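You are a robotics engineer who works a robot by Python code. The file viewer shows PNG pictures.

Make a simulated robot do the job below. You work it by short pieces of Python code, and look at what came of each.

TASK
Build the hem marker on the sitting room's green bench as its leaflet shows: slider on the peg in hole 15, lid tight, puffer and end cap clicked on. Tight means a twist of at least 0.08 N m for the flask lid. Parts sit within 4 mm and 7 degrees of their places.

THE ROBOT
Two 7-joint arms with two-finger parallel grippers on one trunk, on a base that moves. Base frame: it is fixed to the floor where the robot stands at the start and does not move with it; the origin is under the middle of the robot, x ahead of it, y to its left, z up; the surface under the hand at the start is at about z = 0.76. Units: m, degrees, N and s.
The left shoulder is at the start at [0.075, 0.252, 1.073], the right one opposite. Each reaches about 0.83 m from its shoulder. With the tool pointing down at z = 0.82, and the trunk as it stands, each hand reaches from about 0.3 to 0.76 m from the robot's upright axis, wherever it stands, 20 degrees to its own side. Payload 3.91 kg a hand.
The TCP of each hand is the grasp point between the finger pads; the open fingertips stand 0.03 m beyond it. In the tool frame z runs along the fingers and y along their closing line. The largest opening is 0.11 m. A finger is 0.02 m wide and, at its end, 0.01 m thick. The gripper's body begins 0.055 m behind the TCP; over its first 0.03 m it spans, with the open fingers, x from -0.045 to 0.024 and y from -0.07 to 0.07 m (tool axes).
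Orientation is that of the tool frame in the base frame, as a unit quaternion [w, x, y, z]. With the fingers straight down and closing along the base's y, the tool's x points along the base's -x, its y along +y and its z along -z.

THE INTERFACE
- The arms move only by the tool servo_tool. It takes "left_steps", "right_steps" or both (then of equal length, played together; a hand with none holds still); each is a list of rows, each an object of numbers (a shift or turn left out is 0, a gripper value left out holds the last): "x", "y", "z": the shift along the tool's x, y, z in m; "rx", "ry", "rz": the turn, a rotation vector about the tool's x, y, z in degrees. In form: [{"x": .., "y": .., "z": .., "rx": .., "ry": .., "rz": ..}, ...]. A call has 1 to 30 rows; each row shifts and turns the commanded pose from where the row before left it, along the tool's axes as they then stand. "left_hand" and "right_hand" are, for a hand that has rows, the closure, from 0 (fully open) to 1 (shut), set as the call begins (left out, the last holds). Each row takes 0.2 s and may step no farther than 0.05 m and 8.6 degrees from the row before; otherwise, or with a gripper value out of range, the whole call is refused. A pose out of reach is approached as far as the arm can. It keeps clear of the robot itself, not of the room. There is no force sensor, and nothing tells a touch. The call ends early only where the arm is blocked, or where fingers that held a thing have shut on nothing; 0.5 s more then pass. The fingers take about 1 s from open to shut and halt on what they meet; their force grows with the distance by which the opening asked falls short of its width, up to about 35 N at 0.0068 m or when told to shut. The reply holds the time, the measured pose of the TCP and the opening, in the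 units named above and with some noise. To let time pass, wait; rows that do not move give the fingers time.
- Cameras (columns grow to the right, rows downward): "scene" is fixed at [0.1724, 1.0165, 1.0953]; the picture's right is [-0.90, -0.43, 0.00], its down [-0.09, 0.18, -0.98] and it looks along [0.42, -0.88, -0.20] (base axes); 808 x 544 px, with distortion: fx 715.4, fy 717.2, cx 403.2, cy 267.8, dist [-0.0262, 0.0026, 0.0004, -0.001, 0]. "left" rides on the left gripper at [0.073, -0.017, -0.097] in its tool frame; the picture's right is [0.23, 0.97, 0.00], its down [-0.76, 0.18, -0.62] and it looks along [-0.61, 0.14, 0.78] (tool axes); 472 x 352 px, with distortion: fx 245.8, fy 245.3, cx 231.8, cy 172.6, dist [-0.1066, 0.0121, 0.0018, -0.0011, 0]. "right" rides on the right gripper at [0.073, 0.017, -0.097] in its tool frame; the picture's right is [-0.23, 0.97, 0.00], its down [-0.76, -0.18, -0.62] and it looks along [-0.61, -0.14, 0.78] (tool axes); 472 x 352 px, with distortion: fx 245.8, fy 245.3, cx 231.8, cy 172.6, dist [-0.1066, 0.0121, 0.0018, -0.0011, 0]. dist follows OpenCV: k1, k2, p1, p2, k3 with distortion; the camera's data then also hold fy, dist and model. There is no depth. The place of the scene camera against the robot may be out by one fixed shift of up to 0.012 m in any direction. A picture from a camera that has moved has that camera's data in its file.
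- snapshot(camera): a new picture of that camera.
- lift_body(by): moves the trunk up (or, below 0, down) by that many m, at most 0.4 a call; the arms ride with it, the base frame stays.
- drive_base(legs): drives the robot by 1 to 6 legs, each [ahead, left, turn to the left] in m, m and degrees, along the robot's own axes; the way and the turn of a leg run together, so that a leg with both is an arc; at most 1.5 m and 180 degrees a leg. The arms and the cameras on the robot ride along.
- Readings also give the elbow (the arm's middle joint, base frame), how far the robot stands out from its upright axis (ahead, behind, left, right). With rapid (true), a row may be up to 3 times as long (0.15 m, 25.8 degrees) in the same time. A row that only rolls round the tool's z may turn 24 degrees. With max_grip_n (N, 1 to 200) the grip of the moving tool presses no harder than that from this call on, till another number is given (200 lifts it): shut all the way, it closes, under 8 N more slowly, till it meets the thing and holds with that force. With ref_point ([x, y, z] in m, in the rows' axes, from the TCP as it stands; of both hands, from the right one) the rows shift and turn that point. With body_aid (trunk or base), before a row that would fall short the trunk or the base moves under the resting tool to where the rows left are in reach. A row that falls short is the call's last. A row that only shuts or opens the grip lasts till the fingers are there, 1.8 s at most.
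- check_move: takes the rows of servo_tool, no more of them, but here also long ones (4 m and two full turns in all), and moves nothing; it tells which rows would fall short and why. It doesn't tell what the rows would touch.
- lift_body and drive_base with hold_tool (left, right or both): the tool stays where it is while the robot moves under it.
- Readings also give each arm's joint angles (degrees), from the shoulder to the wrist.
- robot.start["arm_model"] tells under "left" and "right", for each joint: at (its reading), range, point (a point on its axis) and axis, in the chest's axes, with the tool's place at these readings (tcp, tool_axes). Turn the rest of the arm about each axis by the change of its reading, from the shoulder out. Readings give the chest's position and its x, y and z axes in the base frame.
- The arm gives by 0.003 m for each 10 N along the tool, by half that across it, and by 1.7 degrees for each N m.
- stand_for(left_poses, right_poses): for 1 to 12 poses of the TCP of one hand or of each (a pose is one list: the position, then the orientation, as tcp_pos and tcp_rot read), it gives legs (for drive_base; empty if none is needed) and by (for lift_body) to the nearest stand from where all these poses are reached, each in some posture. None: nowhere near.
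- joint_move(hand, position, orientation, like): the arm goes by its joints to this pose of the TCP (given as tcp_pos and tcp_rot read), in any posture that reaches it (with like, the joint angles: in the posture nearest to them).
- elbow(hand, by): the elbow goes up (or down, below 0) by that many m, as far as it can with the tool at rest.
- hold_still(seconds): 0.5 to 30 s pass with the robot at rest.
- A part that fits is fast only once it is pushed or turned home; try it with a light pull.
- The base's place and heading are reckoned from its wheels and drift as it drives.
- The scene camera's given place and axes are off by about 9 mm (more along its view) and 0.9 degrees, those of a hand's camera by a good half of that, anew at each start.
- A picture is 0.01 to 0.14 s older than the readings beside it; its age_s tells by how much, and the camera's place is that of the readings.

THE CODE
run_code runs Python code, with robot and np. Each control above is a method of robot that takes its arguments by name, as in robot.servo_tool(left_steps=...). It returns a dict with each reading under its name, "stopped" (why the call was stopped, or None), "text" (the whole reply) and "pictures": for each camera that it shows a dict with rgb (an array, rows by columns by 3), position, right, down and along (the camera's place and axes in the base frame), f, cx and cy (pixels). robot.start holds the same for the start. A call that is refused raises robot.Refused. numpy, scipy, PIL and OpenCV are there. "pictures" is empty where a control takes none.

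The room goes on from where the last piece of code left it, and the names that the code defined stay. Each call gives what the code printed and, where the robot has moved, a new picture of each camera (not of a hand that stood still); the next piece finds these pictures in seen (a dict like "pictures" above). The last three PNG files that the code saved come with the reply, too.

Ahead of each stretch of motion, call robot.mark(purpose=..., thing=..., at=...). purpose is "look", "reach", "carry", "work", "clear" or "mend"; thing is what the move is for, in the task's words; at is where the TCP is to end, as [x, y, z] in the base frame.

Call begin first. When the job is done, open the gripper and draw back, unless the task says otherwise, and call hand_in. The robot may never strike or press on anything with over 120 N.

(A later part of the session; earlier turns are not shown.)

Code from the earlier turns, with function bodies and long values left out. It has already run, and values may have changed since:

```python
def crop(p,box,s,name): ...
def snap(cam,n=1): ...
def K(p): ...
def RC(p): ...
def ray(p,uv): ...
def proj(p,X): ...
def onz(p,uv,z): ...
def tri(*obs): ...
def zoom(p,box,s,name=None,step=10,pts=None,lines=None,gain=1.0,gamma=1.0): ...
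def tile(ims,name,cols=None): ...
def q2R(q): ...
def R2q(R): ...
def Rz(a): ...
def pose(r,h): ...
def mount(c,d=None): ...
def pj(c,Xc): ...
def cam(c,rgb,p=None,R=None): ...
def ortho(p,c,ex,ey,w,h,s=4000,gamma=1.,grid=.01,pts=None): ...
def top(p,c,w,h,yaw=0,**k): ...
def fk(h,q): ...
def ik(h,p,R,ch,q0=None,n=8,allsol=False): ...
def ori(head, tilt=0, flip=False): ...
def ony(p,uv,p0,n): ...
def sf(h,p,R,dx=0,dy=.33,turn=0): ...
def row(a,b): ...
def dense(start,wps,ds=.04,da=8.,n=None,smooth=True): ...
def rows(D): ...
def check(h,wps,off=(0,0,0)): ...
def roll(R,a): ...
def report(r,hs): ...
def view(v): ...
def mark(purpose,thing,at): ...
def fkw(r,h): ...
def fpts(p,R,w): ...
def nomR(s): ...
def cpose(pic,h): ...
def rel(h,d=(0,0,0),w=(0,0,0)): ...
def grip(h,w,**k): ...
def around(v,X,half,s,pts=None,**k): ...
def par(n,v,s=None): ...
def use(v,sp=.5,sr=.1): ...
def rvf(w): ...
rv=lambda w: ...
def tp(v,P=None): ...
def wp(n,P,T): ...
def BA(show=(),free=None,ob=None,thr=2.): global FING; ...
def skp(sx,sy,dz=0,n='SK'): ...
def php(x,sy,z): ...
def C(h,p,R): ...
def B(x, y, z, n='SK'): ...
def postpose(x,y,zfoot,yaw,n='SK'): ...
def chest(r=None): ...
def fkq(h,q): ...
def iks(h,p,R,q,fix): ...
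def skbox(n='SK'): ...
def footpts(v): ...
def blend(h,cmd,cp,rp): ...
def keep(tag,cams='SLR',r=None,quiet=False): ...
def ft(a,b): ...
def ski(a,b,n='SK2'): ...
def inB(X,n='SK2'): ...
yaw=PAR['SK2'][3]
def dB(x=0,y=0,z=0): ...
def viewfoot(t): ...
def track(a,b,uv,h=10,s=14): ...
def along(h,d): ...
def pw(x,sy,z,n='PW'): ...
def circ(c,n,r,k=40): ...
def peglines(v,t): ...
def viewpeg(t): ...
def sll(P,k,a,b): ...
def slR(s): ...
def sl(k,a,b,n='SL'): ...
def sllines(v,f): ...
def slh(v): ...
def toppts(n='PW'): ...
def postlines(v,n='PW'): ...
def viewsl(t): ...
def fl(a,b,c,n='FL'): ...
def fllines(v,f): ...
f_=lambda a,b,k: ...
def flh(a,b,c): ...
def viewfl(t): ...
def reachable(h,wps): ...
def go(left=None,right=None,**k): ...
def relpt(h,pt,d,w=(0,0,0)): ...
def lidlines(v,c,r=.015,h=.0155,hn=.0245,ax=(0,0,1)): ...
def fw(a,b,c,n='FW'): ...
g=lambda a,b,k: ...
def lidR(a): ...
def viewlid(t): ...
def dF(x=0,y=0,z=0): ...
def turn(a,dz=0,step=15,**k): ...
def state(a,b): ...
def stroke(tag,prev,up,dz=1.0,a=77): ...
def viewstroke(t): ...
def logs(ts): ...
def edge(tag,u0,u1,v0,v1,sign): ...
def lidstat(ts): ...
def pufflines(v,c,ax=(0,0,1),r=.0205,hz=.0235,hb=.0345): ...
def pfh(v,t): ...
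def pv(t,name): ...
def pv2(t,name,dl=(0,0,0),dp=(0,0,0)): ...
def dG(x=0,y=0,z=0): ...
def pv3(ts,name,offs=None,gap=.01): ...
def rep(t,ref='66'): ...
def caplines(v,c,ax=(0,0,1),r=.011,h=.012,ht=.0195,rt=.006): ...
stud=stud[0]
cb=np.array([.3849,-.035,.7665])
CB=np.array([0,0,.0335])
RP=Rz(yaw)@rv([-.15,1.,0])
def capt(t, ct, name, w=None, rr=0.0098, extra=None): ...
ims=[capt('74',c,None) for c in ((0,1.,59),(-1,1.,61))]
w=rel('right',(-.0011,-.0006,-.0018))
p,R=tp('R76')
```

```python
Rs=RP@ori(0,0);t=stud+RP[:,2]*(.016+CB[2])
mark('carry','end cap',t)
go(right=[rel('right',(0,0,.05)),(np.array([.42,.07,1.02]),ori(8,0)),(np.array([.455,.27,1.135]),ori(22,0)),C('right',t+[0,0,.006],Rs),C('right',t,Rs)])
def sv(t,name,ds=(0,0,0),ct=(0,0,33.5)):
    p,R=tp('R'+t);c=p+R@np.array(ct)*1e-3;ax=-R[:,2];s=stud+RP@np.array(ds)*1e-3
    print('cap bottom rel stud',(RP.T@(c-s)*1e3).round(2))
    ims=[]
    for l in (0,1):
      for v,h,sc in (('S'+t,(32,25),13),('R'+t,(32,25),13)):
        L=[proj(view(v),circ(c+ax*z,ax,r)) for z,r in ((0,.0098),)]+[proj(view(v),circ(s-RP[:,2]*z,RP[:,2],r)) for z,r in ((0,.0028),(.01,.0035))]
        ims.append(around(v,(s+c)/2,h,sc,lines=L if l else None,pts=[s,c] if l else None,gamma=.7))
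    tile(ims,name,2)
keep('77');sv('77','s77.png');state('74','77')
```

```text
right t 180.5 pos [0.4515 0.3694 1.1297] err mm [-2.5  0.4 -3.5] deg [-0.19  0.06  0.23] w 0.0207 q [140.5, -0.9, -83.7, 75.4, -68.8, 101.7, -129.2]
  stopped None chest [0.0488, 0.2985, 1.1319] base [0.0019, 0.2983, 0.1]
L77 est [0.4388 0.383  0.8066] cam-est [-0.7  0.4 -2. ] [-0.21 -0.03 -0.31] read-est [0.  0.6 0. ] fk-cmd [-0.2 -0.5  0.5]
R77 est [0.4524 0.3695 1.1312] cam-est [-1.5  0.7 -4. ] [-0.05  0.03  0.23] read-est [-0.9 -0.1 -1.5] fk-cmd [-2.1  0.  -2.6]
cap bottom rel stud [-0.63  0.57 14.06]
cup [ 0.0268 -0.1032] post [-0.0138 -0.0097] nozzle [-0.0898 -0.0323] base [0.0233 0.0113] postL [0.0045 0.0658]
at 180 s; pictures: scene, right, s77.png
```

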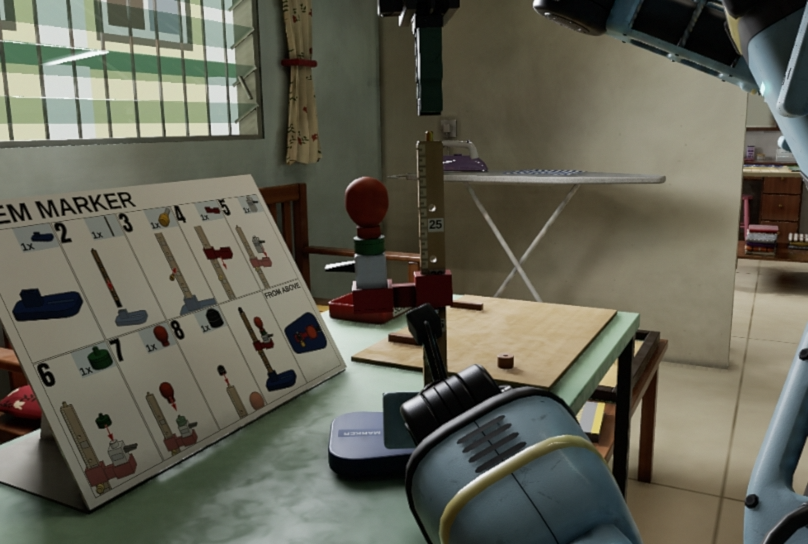

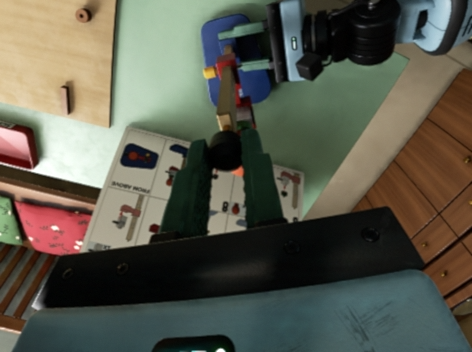

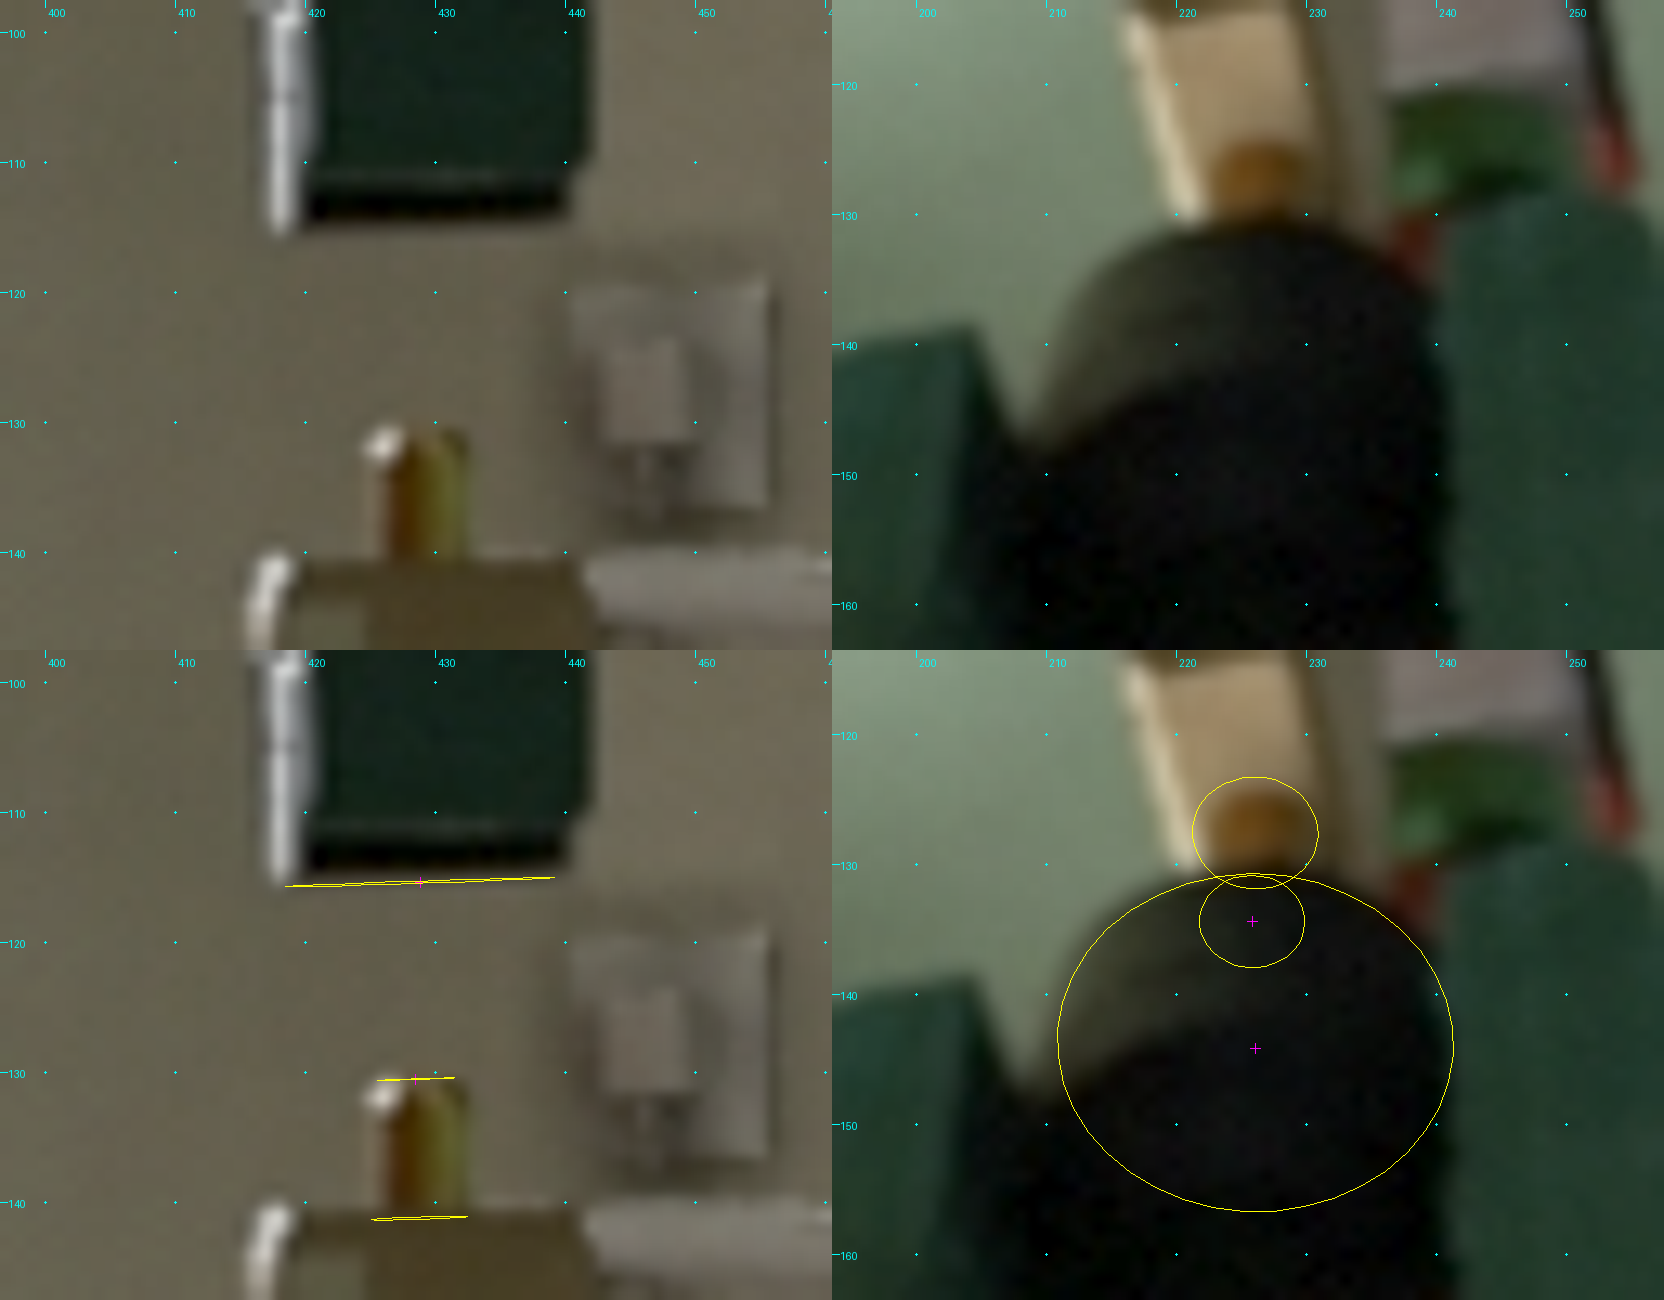

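```python
def dP(x=0,y=0,z=0): return RP@np.array([x,y,z])*1e-3
w=rel('right',dP(.5,-.4,-12.8))
mark('carry','end cap',w[0])
go(right=[w],ds=.0035)
keep('78');sv('78','s78.png');state('77','78')
def pm(a,b):
    X=stud+dP(-8,0,-10);ua,ub=proj(view('R'+a),X)[0],proj(view('R'+b),X)[0]
    print('post in R: pred',(ub-ua).round(2),'seen',track('R'+a,'R'+b,ua-[0,3],(11,7)))
pm('77','78');print(track('S77','S78',(429,106),(16,10),20))
```

```text
right t 181.7 pos [0.4528 0.3699 1.1174] err mm [-1.7  1.2 -3. ] deg [-0.19  0.06  0.23] w 0.0207 q [139.4, -0.7, -84.3, 76.6, -69.6, 100.6, -128.6]
  stopped None chest [0.0487, 0.2987, 1.1319] base [0.0019, 0.2983, 0.1]
L78 est [0.4388 0.383  0.8066] cam-est [-0.8  0.4 -2. ] [-0.21 -0.03 -0.29] read-est [0.  0.6 0. ] fk-cmd [-0.2 -0.2  0.5]
R78 est [0.4529 0.3692 1.1184] cam-est [-0.7  2.5 -2.1] [ 0.04 -0.03  0.25] read-est [-0.1  0.7 -1. ] fk-cmd [-2.4  1.5 -2. ]
cap bottom rel stud [0.8  0.7  2.12]
cup [ 0.0005 -0.0399] post [-0.0005  0.0037] nozzle [ 0.0111 -0.0012] base [0.0046 0.0082] postL [-0.0534  0.0005]
post in R: pred [-1.19  5.98] seen (array([-2.4741,  7.1044]), 0.931609034538269)
(array([-0.669 , 13.2499]), 0.9089383482933044)
at 182 s; pictures: scene, right, s78.png
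```

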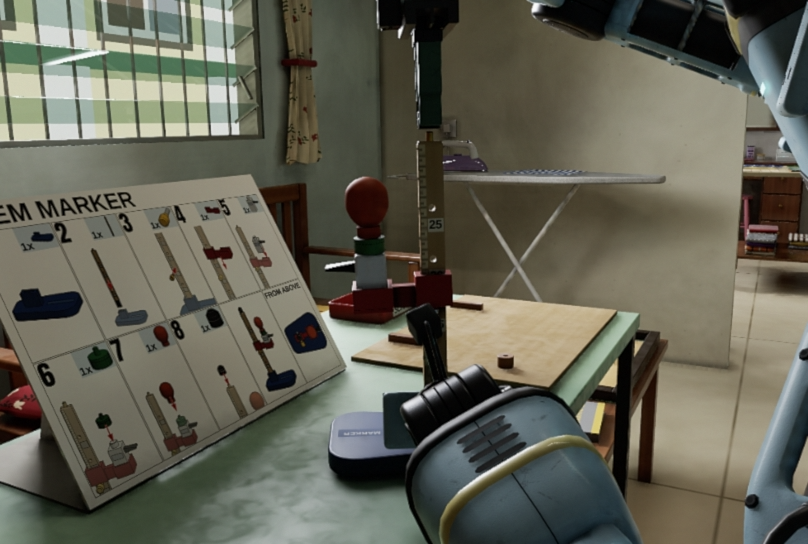

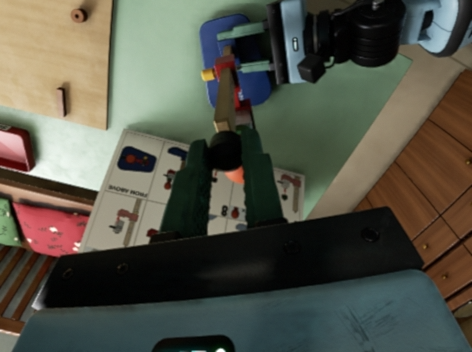

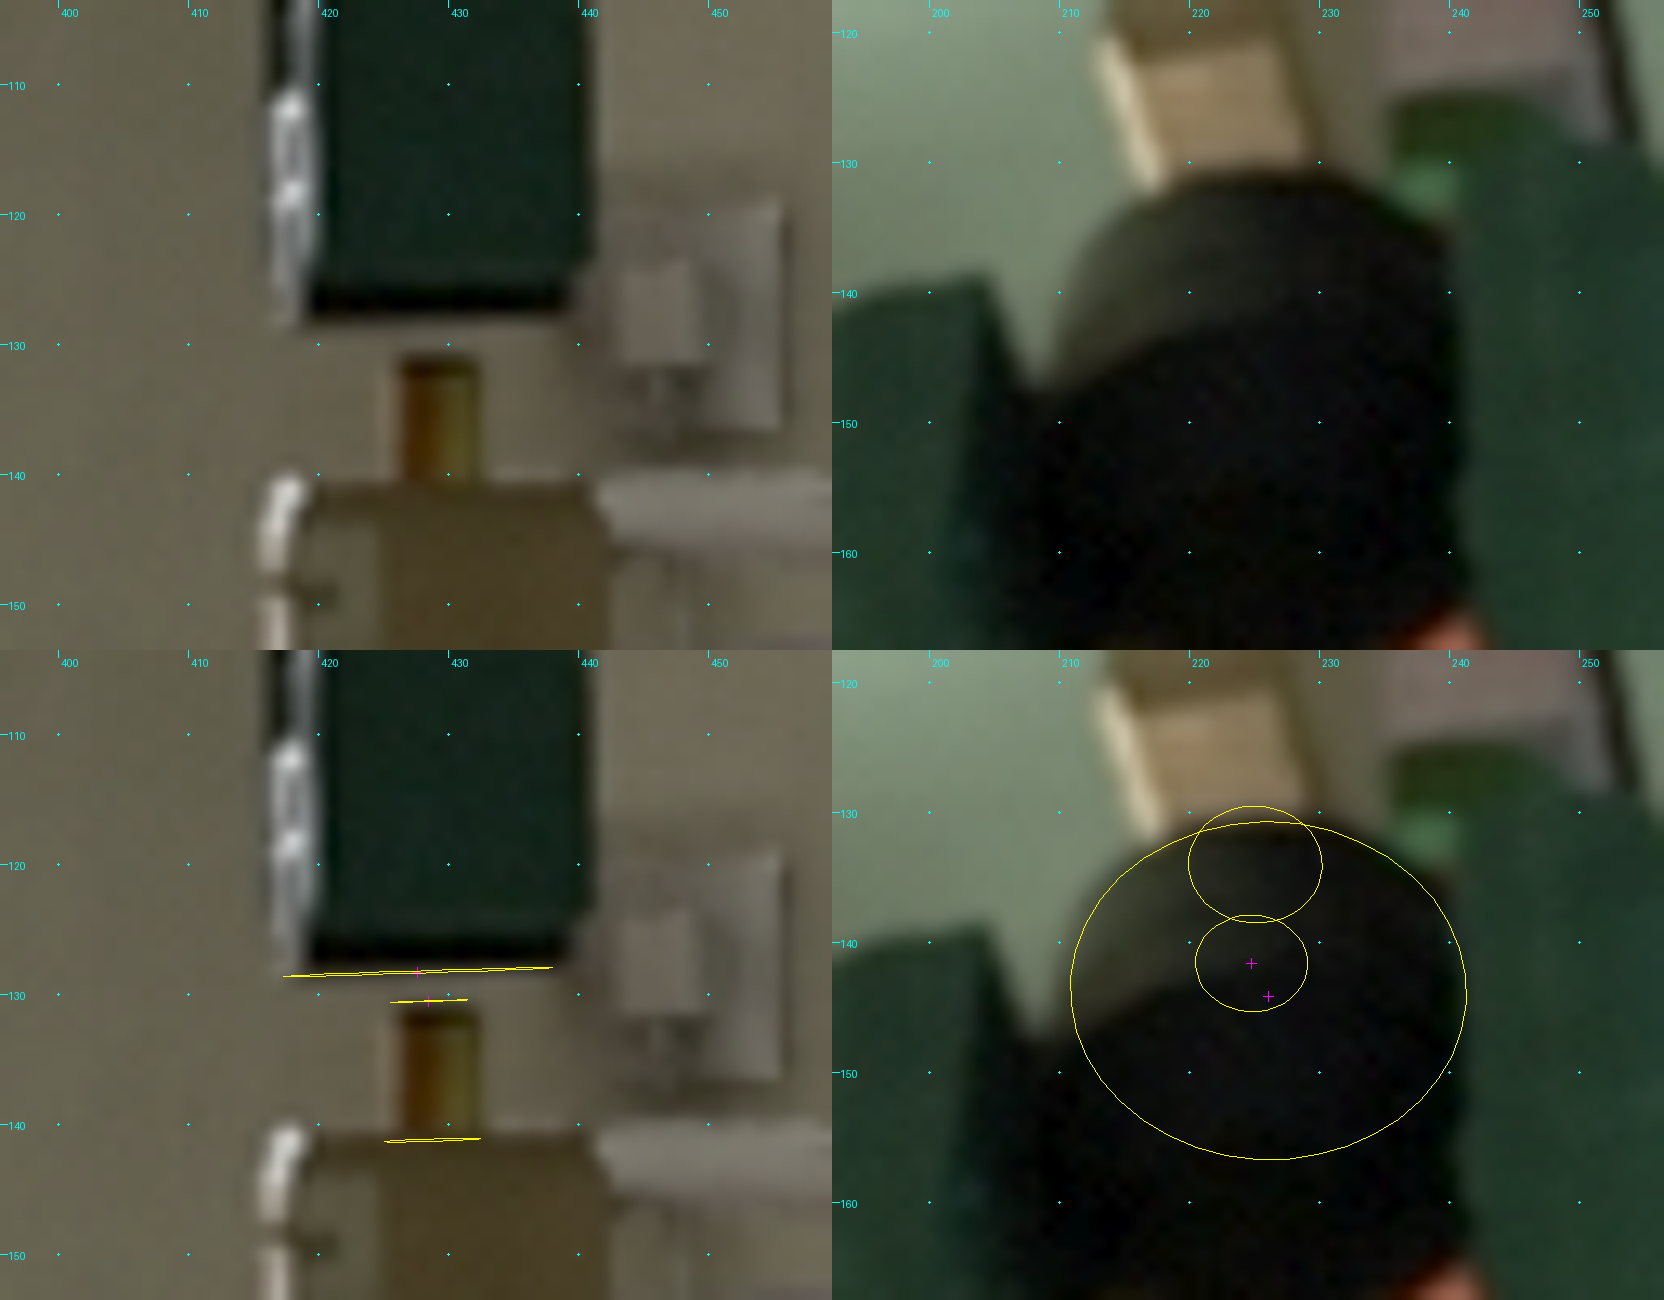

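```python
w=rel('right',dP(-.45,-1.4,-1.2))
mark('carry','end cap',w[0])
go(right=[w],ds=.0015)
keep('79');sv('79','s79.png');state('77','79')
pm('77','79');print(track('S78','S79',(429,119),(16,9),10),track('R78','R79',(222,122),(11,7)))
```

```text
right t 182.3 pos [0.4535 0.3686 1.1153] err mm [-1.2  1.4 -3.9] deg [-0.19  0.06  0.23] w 0.0207 q [139.2, -0.4, -84.4, 76.9, -69.7, 100.5, -128.7]
  stopped None chest [0.0488, 0.2986, 1.1319] base [0.0019, 0.2983, 0.1]
L79 est [0.4388 0.383  0.8066] cam-est [-0.8  0.4 -2. ] [-0.21 -0.03 -0.29] read-est [0.  0.6 0. ] fk-cmd [-0.1 -0.3  0.4]
R79 est [0.4531 0.3677 1.1172] cam-est [ 1.   1.5 -1.9] [-0.05 -0.04  0.21] read-est [ 0.4  0.9 -1.9] fk-cmd [-1.8  1.1 -2.6]
cap bottom rel stud [ 0.85 -1.34  0.67]
cup [-0.0011 -0.0438] post [-0.0074  0.0019] nozzle [ 0.0095 -0.0015] base [0.0055 0.01  ] postL [-0.0538 -0.0087]
post in R: pred [1.75 6.29] seen (array([0.068 , 6.9357]), 0.9459892511367798)
(array([-0.0764,  1.0324]), 0.9784049391746521) (array([2.5721, 0.3819]), 0.9650418758392334)
at 182 s; pictures: scene, s79.png
```

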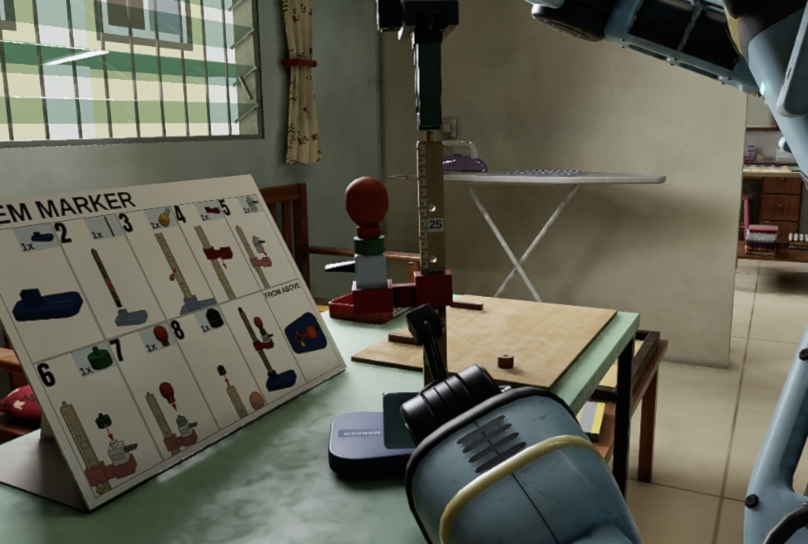

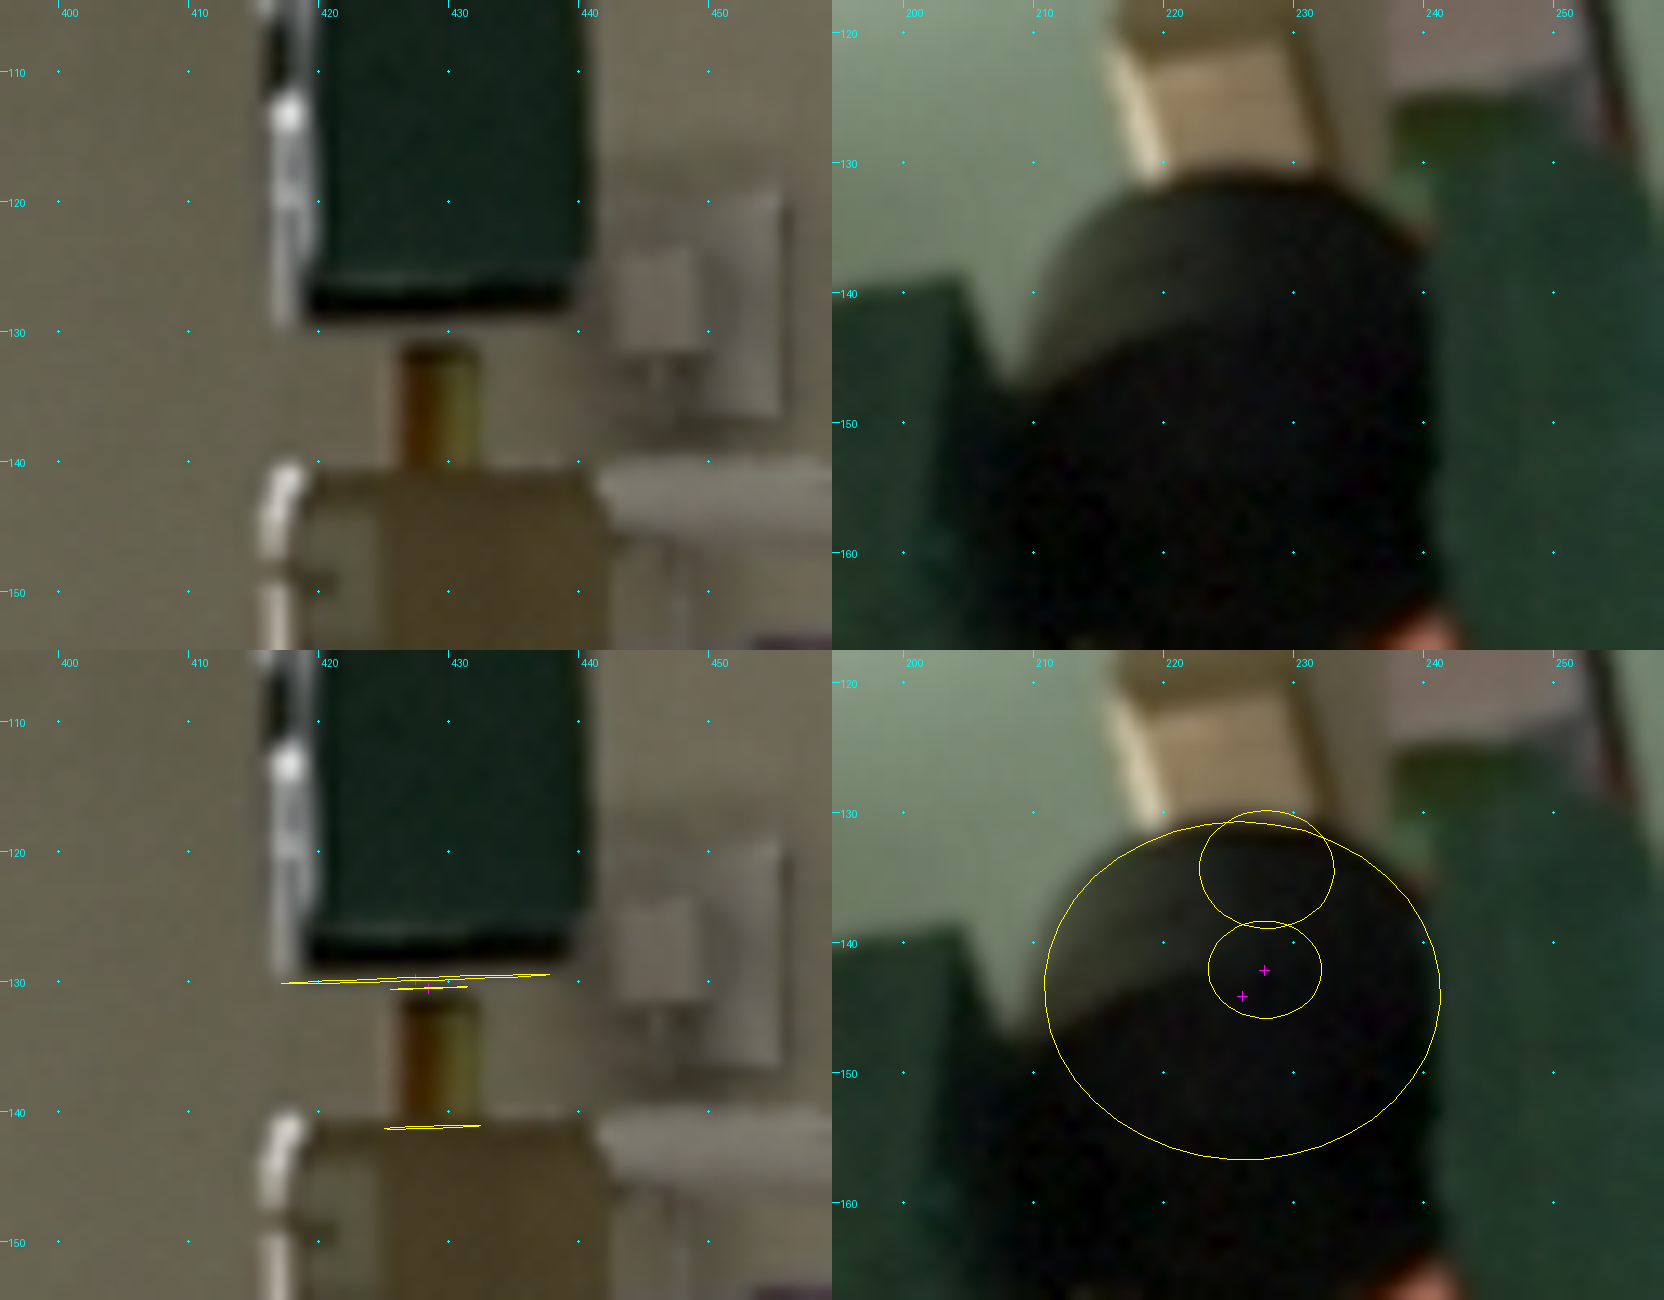

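```python
w=rel('right',dP(-.55,0,-4.2))
mark('work','end cap',w[0])
go(right=[rel('right',dP(-.45,0,-1.2)),w],ds=.0015)
keep('80');sv('80','s80.png');state('77','80')
print(track('S79','S80',(429,119),(16,9),10),track('R79','R80',(224,122),(11,7)),track('R79','R80',(225,138),(15,8)))
```

```text
right t 183.2 pos [0.4543 0.3689 1.1118] err mm [ 0.1  2.  -3.2] deg [-0.27 -0.08  0.23] w 0.0207 q [138.8, -0.3, -84.6, 77.3, -70.0, 100.1, -128.5]
  stopped None chest [0.0488, 0.2987, 1.1319] base [0.0019, 0.2984, 0.1]
L80 est [0.4388 0.383  0.8066] cam-est [-0.8  0.4 -2. ] [-0.22 -0.03 -0.29] read-est [0.  0.6 0. ] fk-cmd [-0.1 -0.2  0.4]
R80 est [0.4526 0.3674 1.113 ] cam-est [ 0.4  3.3 -2.4] [-0.07  0.02  0.15] read-est [ 1.7  1.5 -1.2] fk-cmd [-1.   1.7 -2.7]
cap bottom rel stud [ 0.96 -0.77 -3.45]
cup [-0.0185 -0.1092] post [-0.063  -0.0787] nozzle [-0.1095 -0.0524] base [0.0068 0.0091] postL [-0.0845 -0.2289]
(array([-0.1292,  5.0556]), 0.9315568208694458) (array([-2.3239,  1.8277]), 0.7852581739425659) (array([-1.2199,  0.0775]), 0.9453967213630676)
at 183 s; pictures: scene, right, s80.png
```

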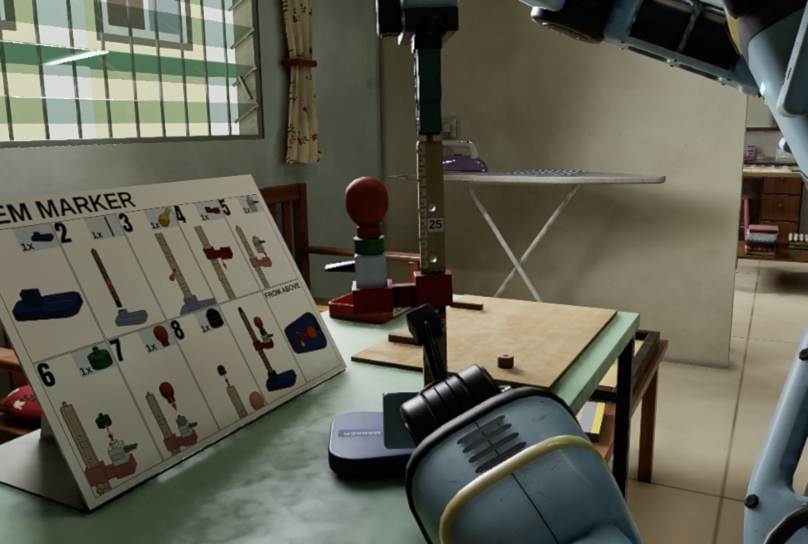

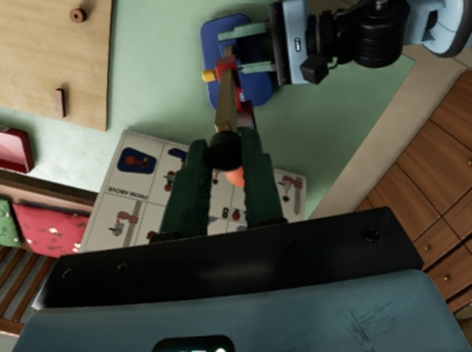

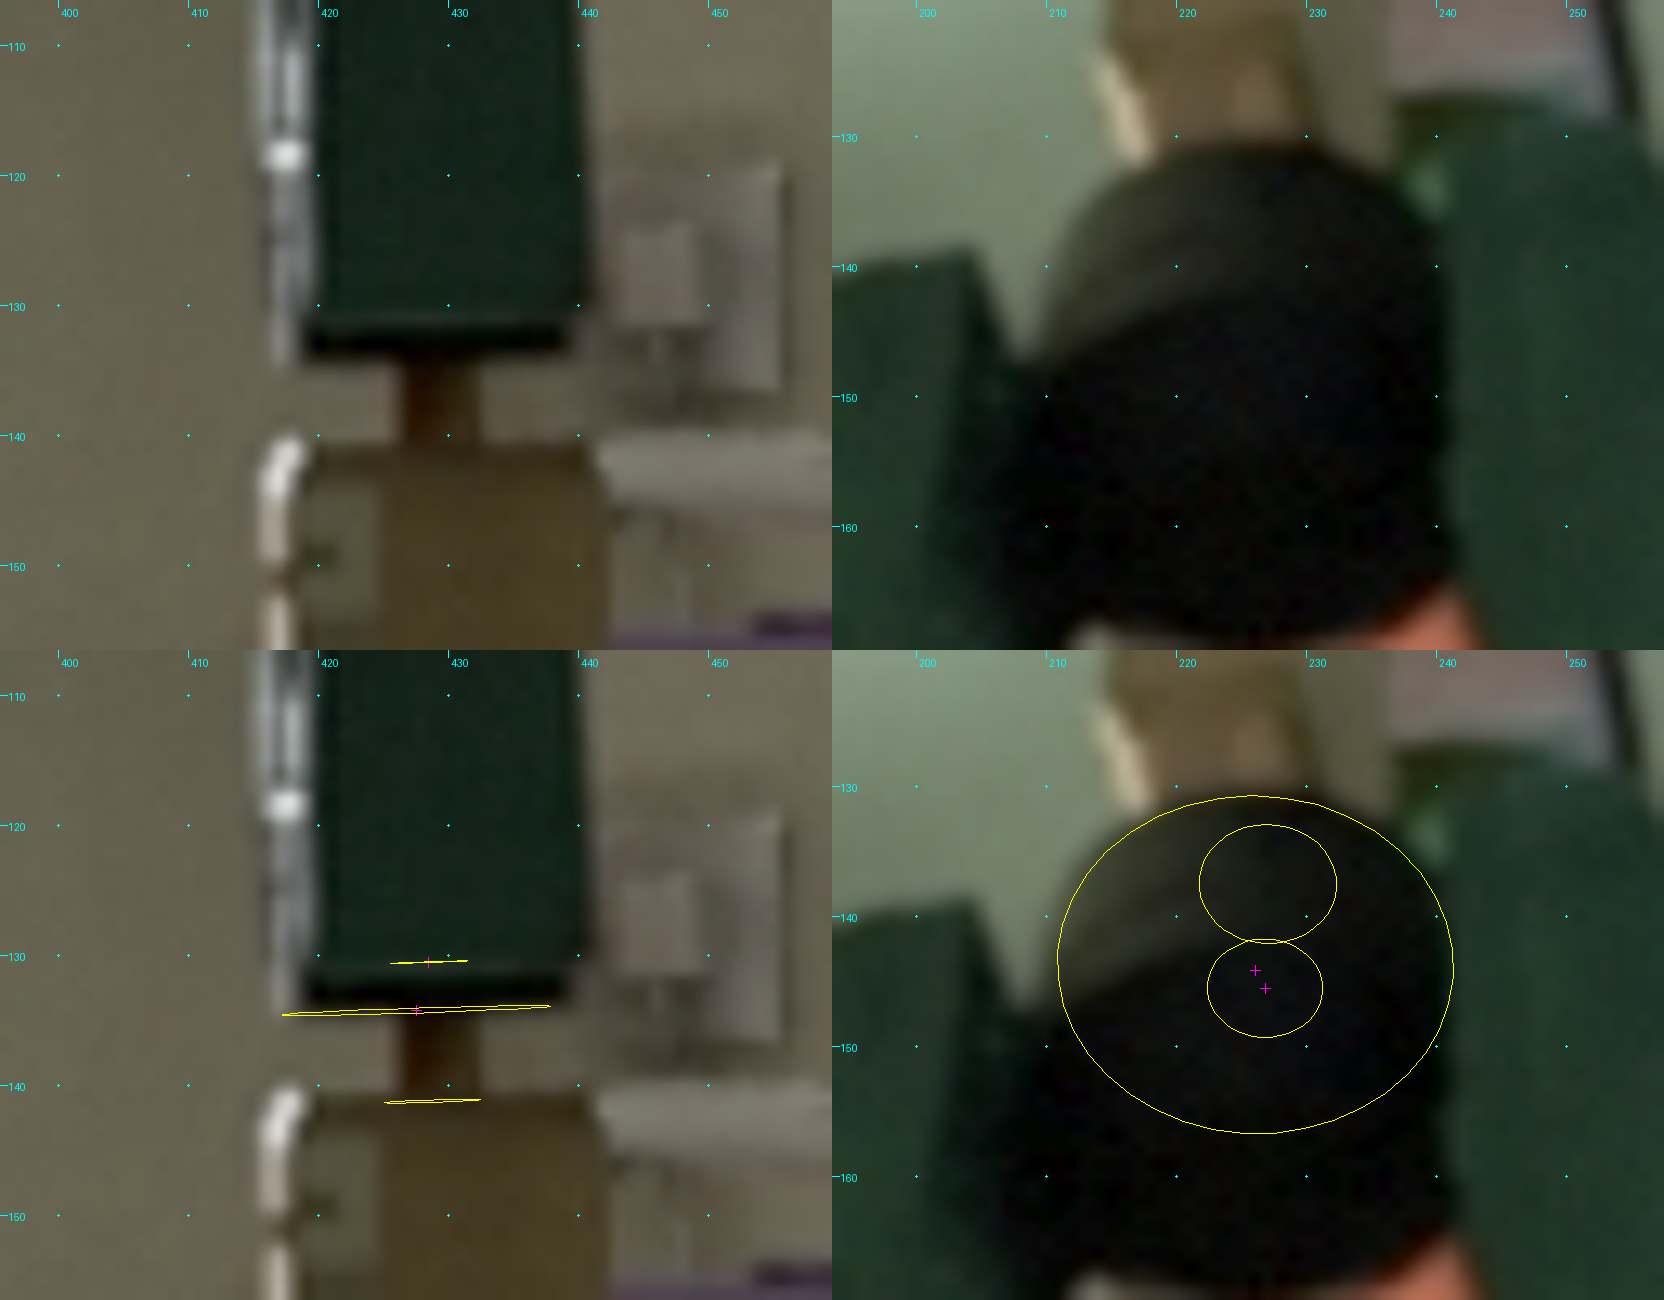

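```python
w=rel('right',dP(-1.5,-1.2,-13.8))
mark('work','end cap',w[0])
go(right=[rel('right',dP(-1.0,-.8,-3)),w],ds=.002)
keep('81');sv('81','s81.png');state('77','81')
print(track('S80','S81',(429,100),(18,20),14),track('R80','R81',(225,166),(14,7)))
```

```text
right t 185.3 pos [0.4521 0.3653 1.1071] err mm [-1.1  0.3  5.8] deg [ 0.26 -0.3   0.09] w 0.0207 q [138.2, 0.6, -84.7, 79.1, -70.6, 99.2, -127.7]
  stopped None chest [0.0482, 0.2985, 1.1317] base [0.0019, 0.2984, 0.1]
L81 est [0.4388 0.383  0.8066] cam-est [-0.7  0.4 -1.9] [-0.21 -0.03 -0.28] read-est [0.  0.6 0. ] fk-cmd [-0.2 -0.1 -0. ]
R81 est [0.4516 0.3655 1.0993] cam-est [-0.6  1.7  4.6] [ 0.4  -0.23  0.17] read-est [ 0.5 -0.2  7.8] fk-cmd [-1.6  1.   5.4]
cap bottom rel stud [ -1.71  -2.47 -11.63]
cup [ 1.1384 -0.3655] post [1.5328 0.0113] nozzle [ 1.7925 -0.8945] base [0.0013 0.0147] postL [0.8562 0.2111]
(array([2.8586, 5.9871]), 0.8902535438537598) (array([-0.022 , -0.0175]), 0.9958015084266663)
at 185 s; pictures: scene, right, s81.png
```

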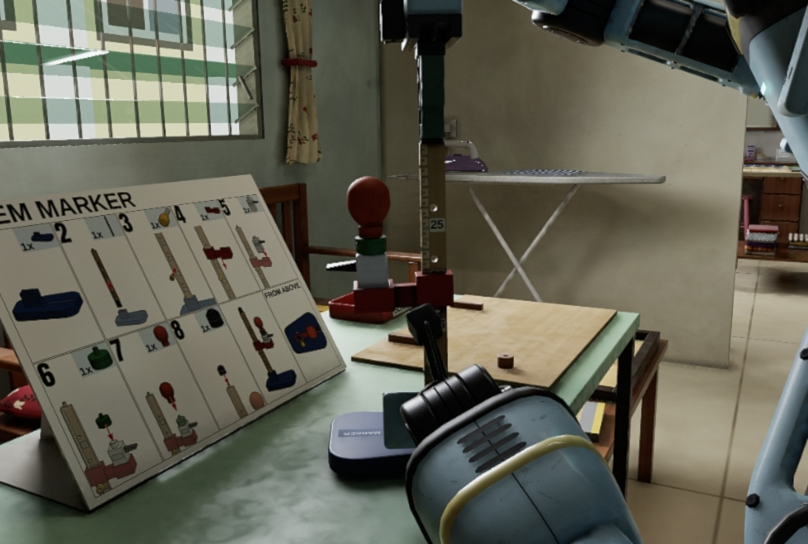

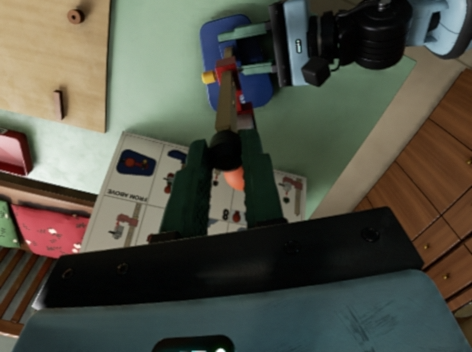

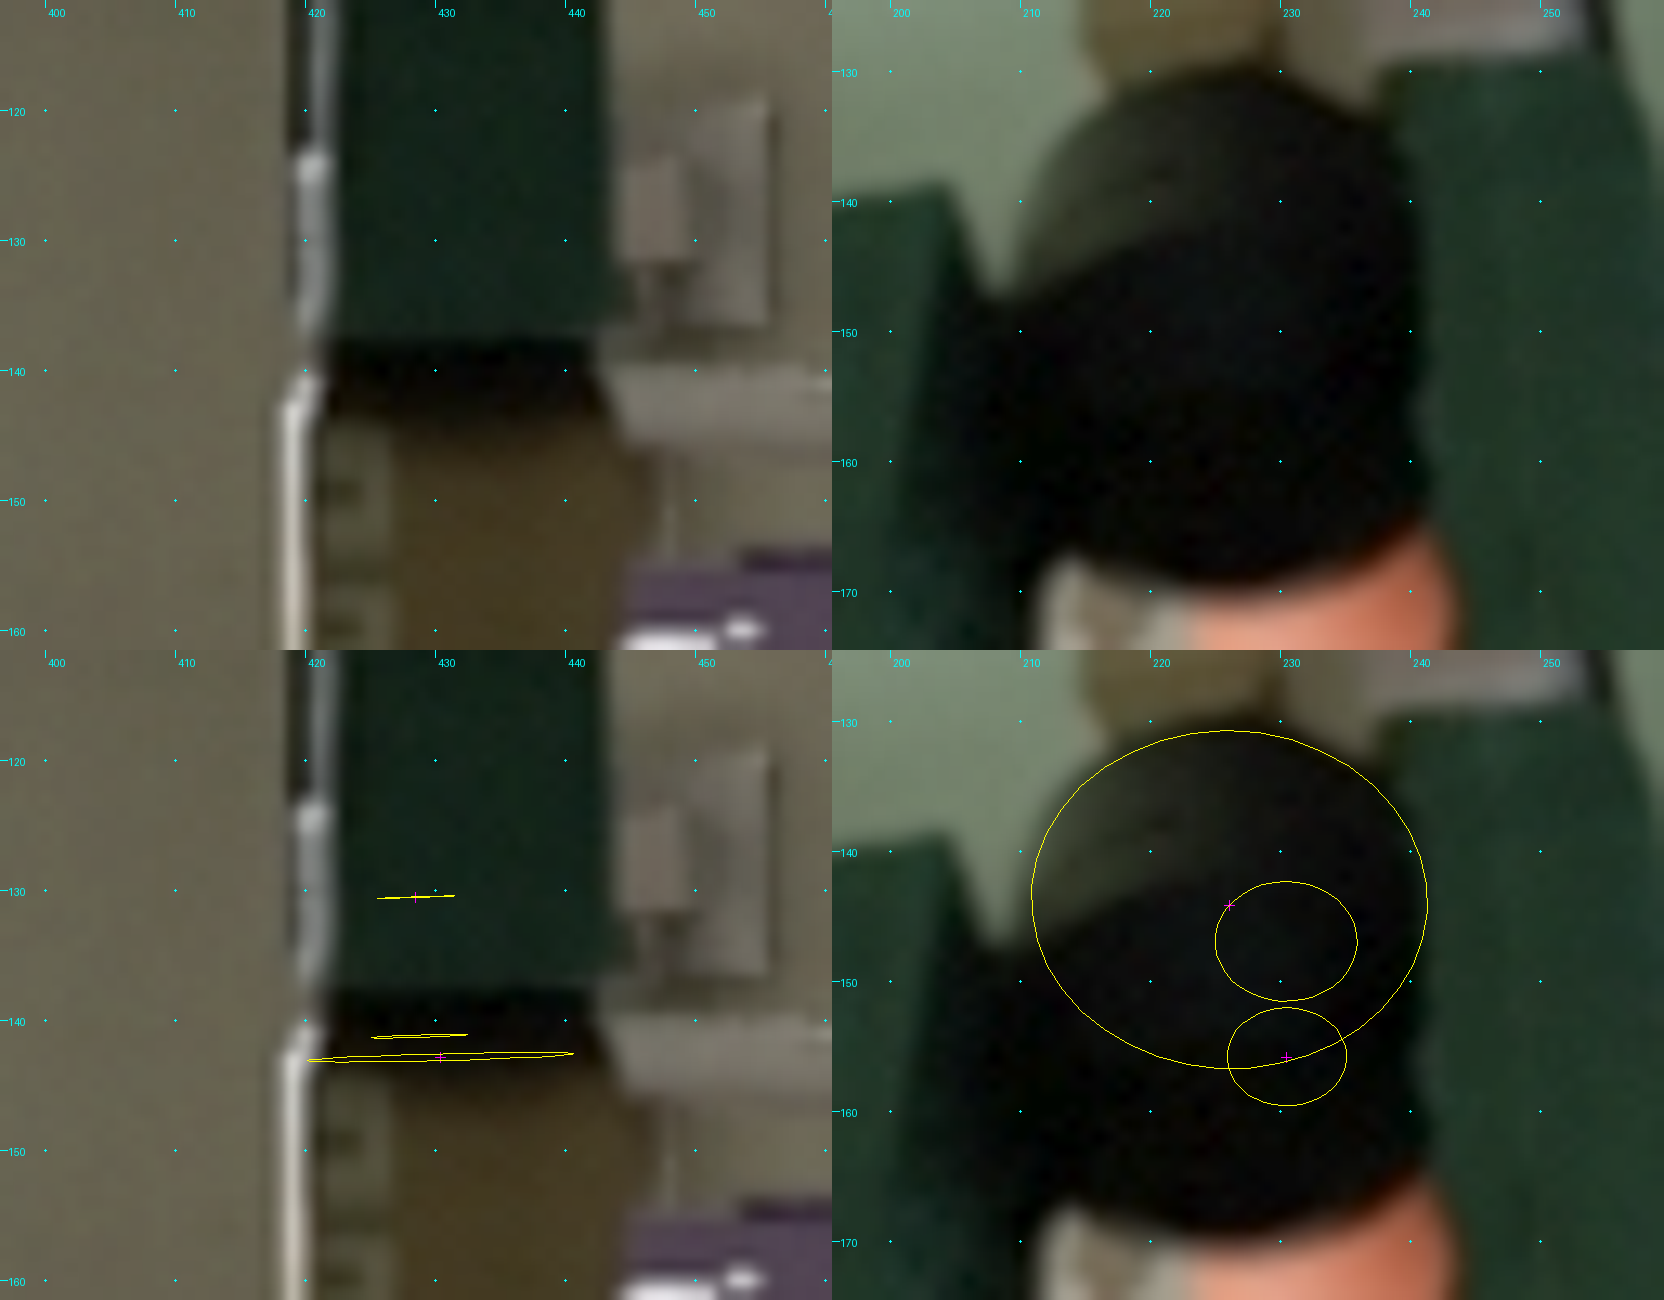

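```python
w=relpt('right',CB,dP(-3.6,0,9.3),Rz(yaw)@np.array([0,-.8,0]))
mark('work','end cap',w[0])
go(right=[w],ds=.002)
keep('82');sv('82','s82.png');state('77','82')
print('hand',track('S81','S82',(431,110),(18,20),14),'post top',track('S81','S82',(428,165),(14,15),10),track('R81','R82',(225,166),(14,7)))
tile([zoom(view('S'+t),(405,120,460,165),14,gamma=.55) for t in ('81','82')],'q82.png')
```

```text
right t 186.6 pos [0.449  0.3646 1.1051] err mm [-0.8  1.4 -5.5] deg [ 0.18  0.13 -0.02] w 0.0207 q [138.3, 1.3, -84.5, 80.7, -70.7, 98.8, -126.8]
  stopped None chest [0.0489, 0.2989, 1.1312] base [0.0018, 0.2984, 0.1]
L82 est [0.4388 0.383  0.8066] cam-est [-0.8  0.4 -2. ] [-0.21 -0.03 -0.28] read-est [0.  0.6 0. ] fk-cmd [ 0.4  0.4 -0.2]
R82 est [0.4482 0.3637 1.1086] cam-est [-1.   2.2 -3.8] [0.15 0.16 0.11] read-est [ 0.8  0.9 -3.5] fk-cmd [-1.   1.3 -4.4]
cap bottom rel stud [-5.13 -1.91 -9.26]
cup [ 2.7918 -1.2801] post [ 3.7885 -0.1713] nozzle [ 3.1273 -2.0009] base [0.0055 0.015 ] postL [2.4262 0.3787]
hand (array([ 3.8809, -0.9879]), 0.9095382690429688) post top (array([ 2.8919, 11.0694]), 0.9503849148750305) (array([0.0089, 0.0033]), 0.9990131258964539)
at 187 s; pictures: scene, s82.png, q82.png
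```

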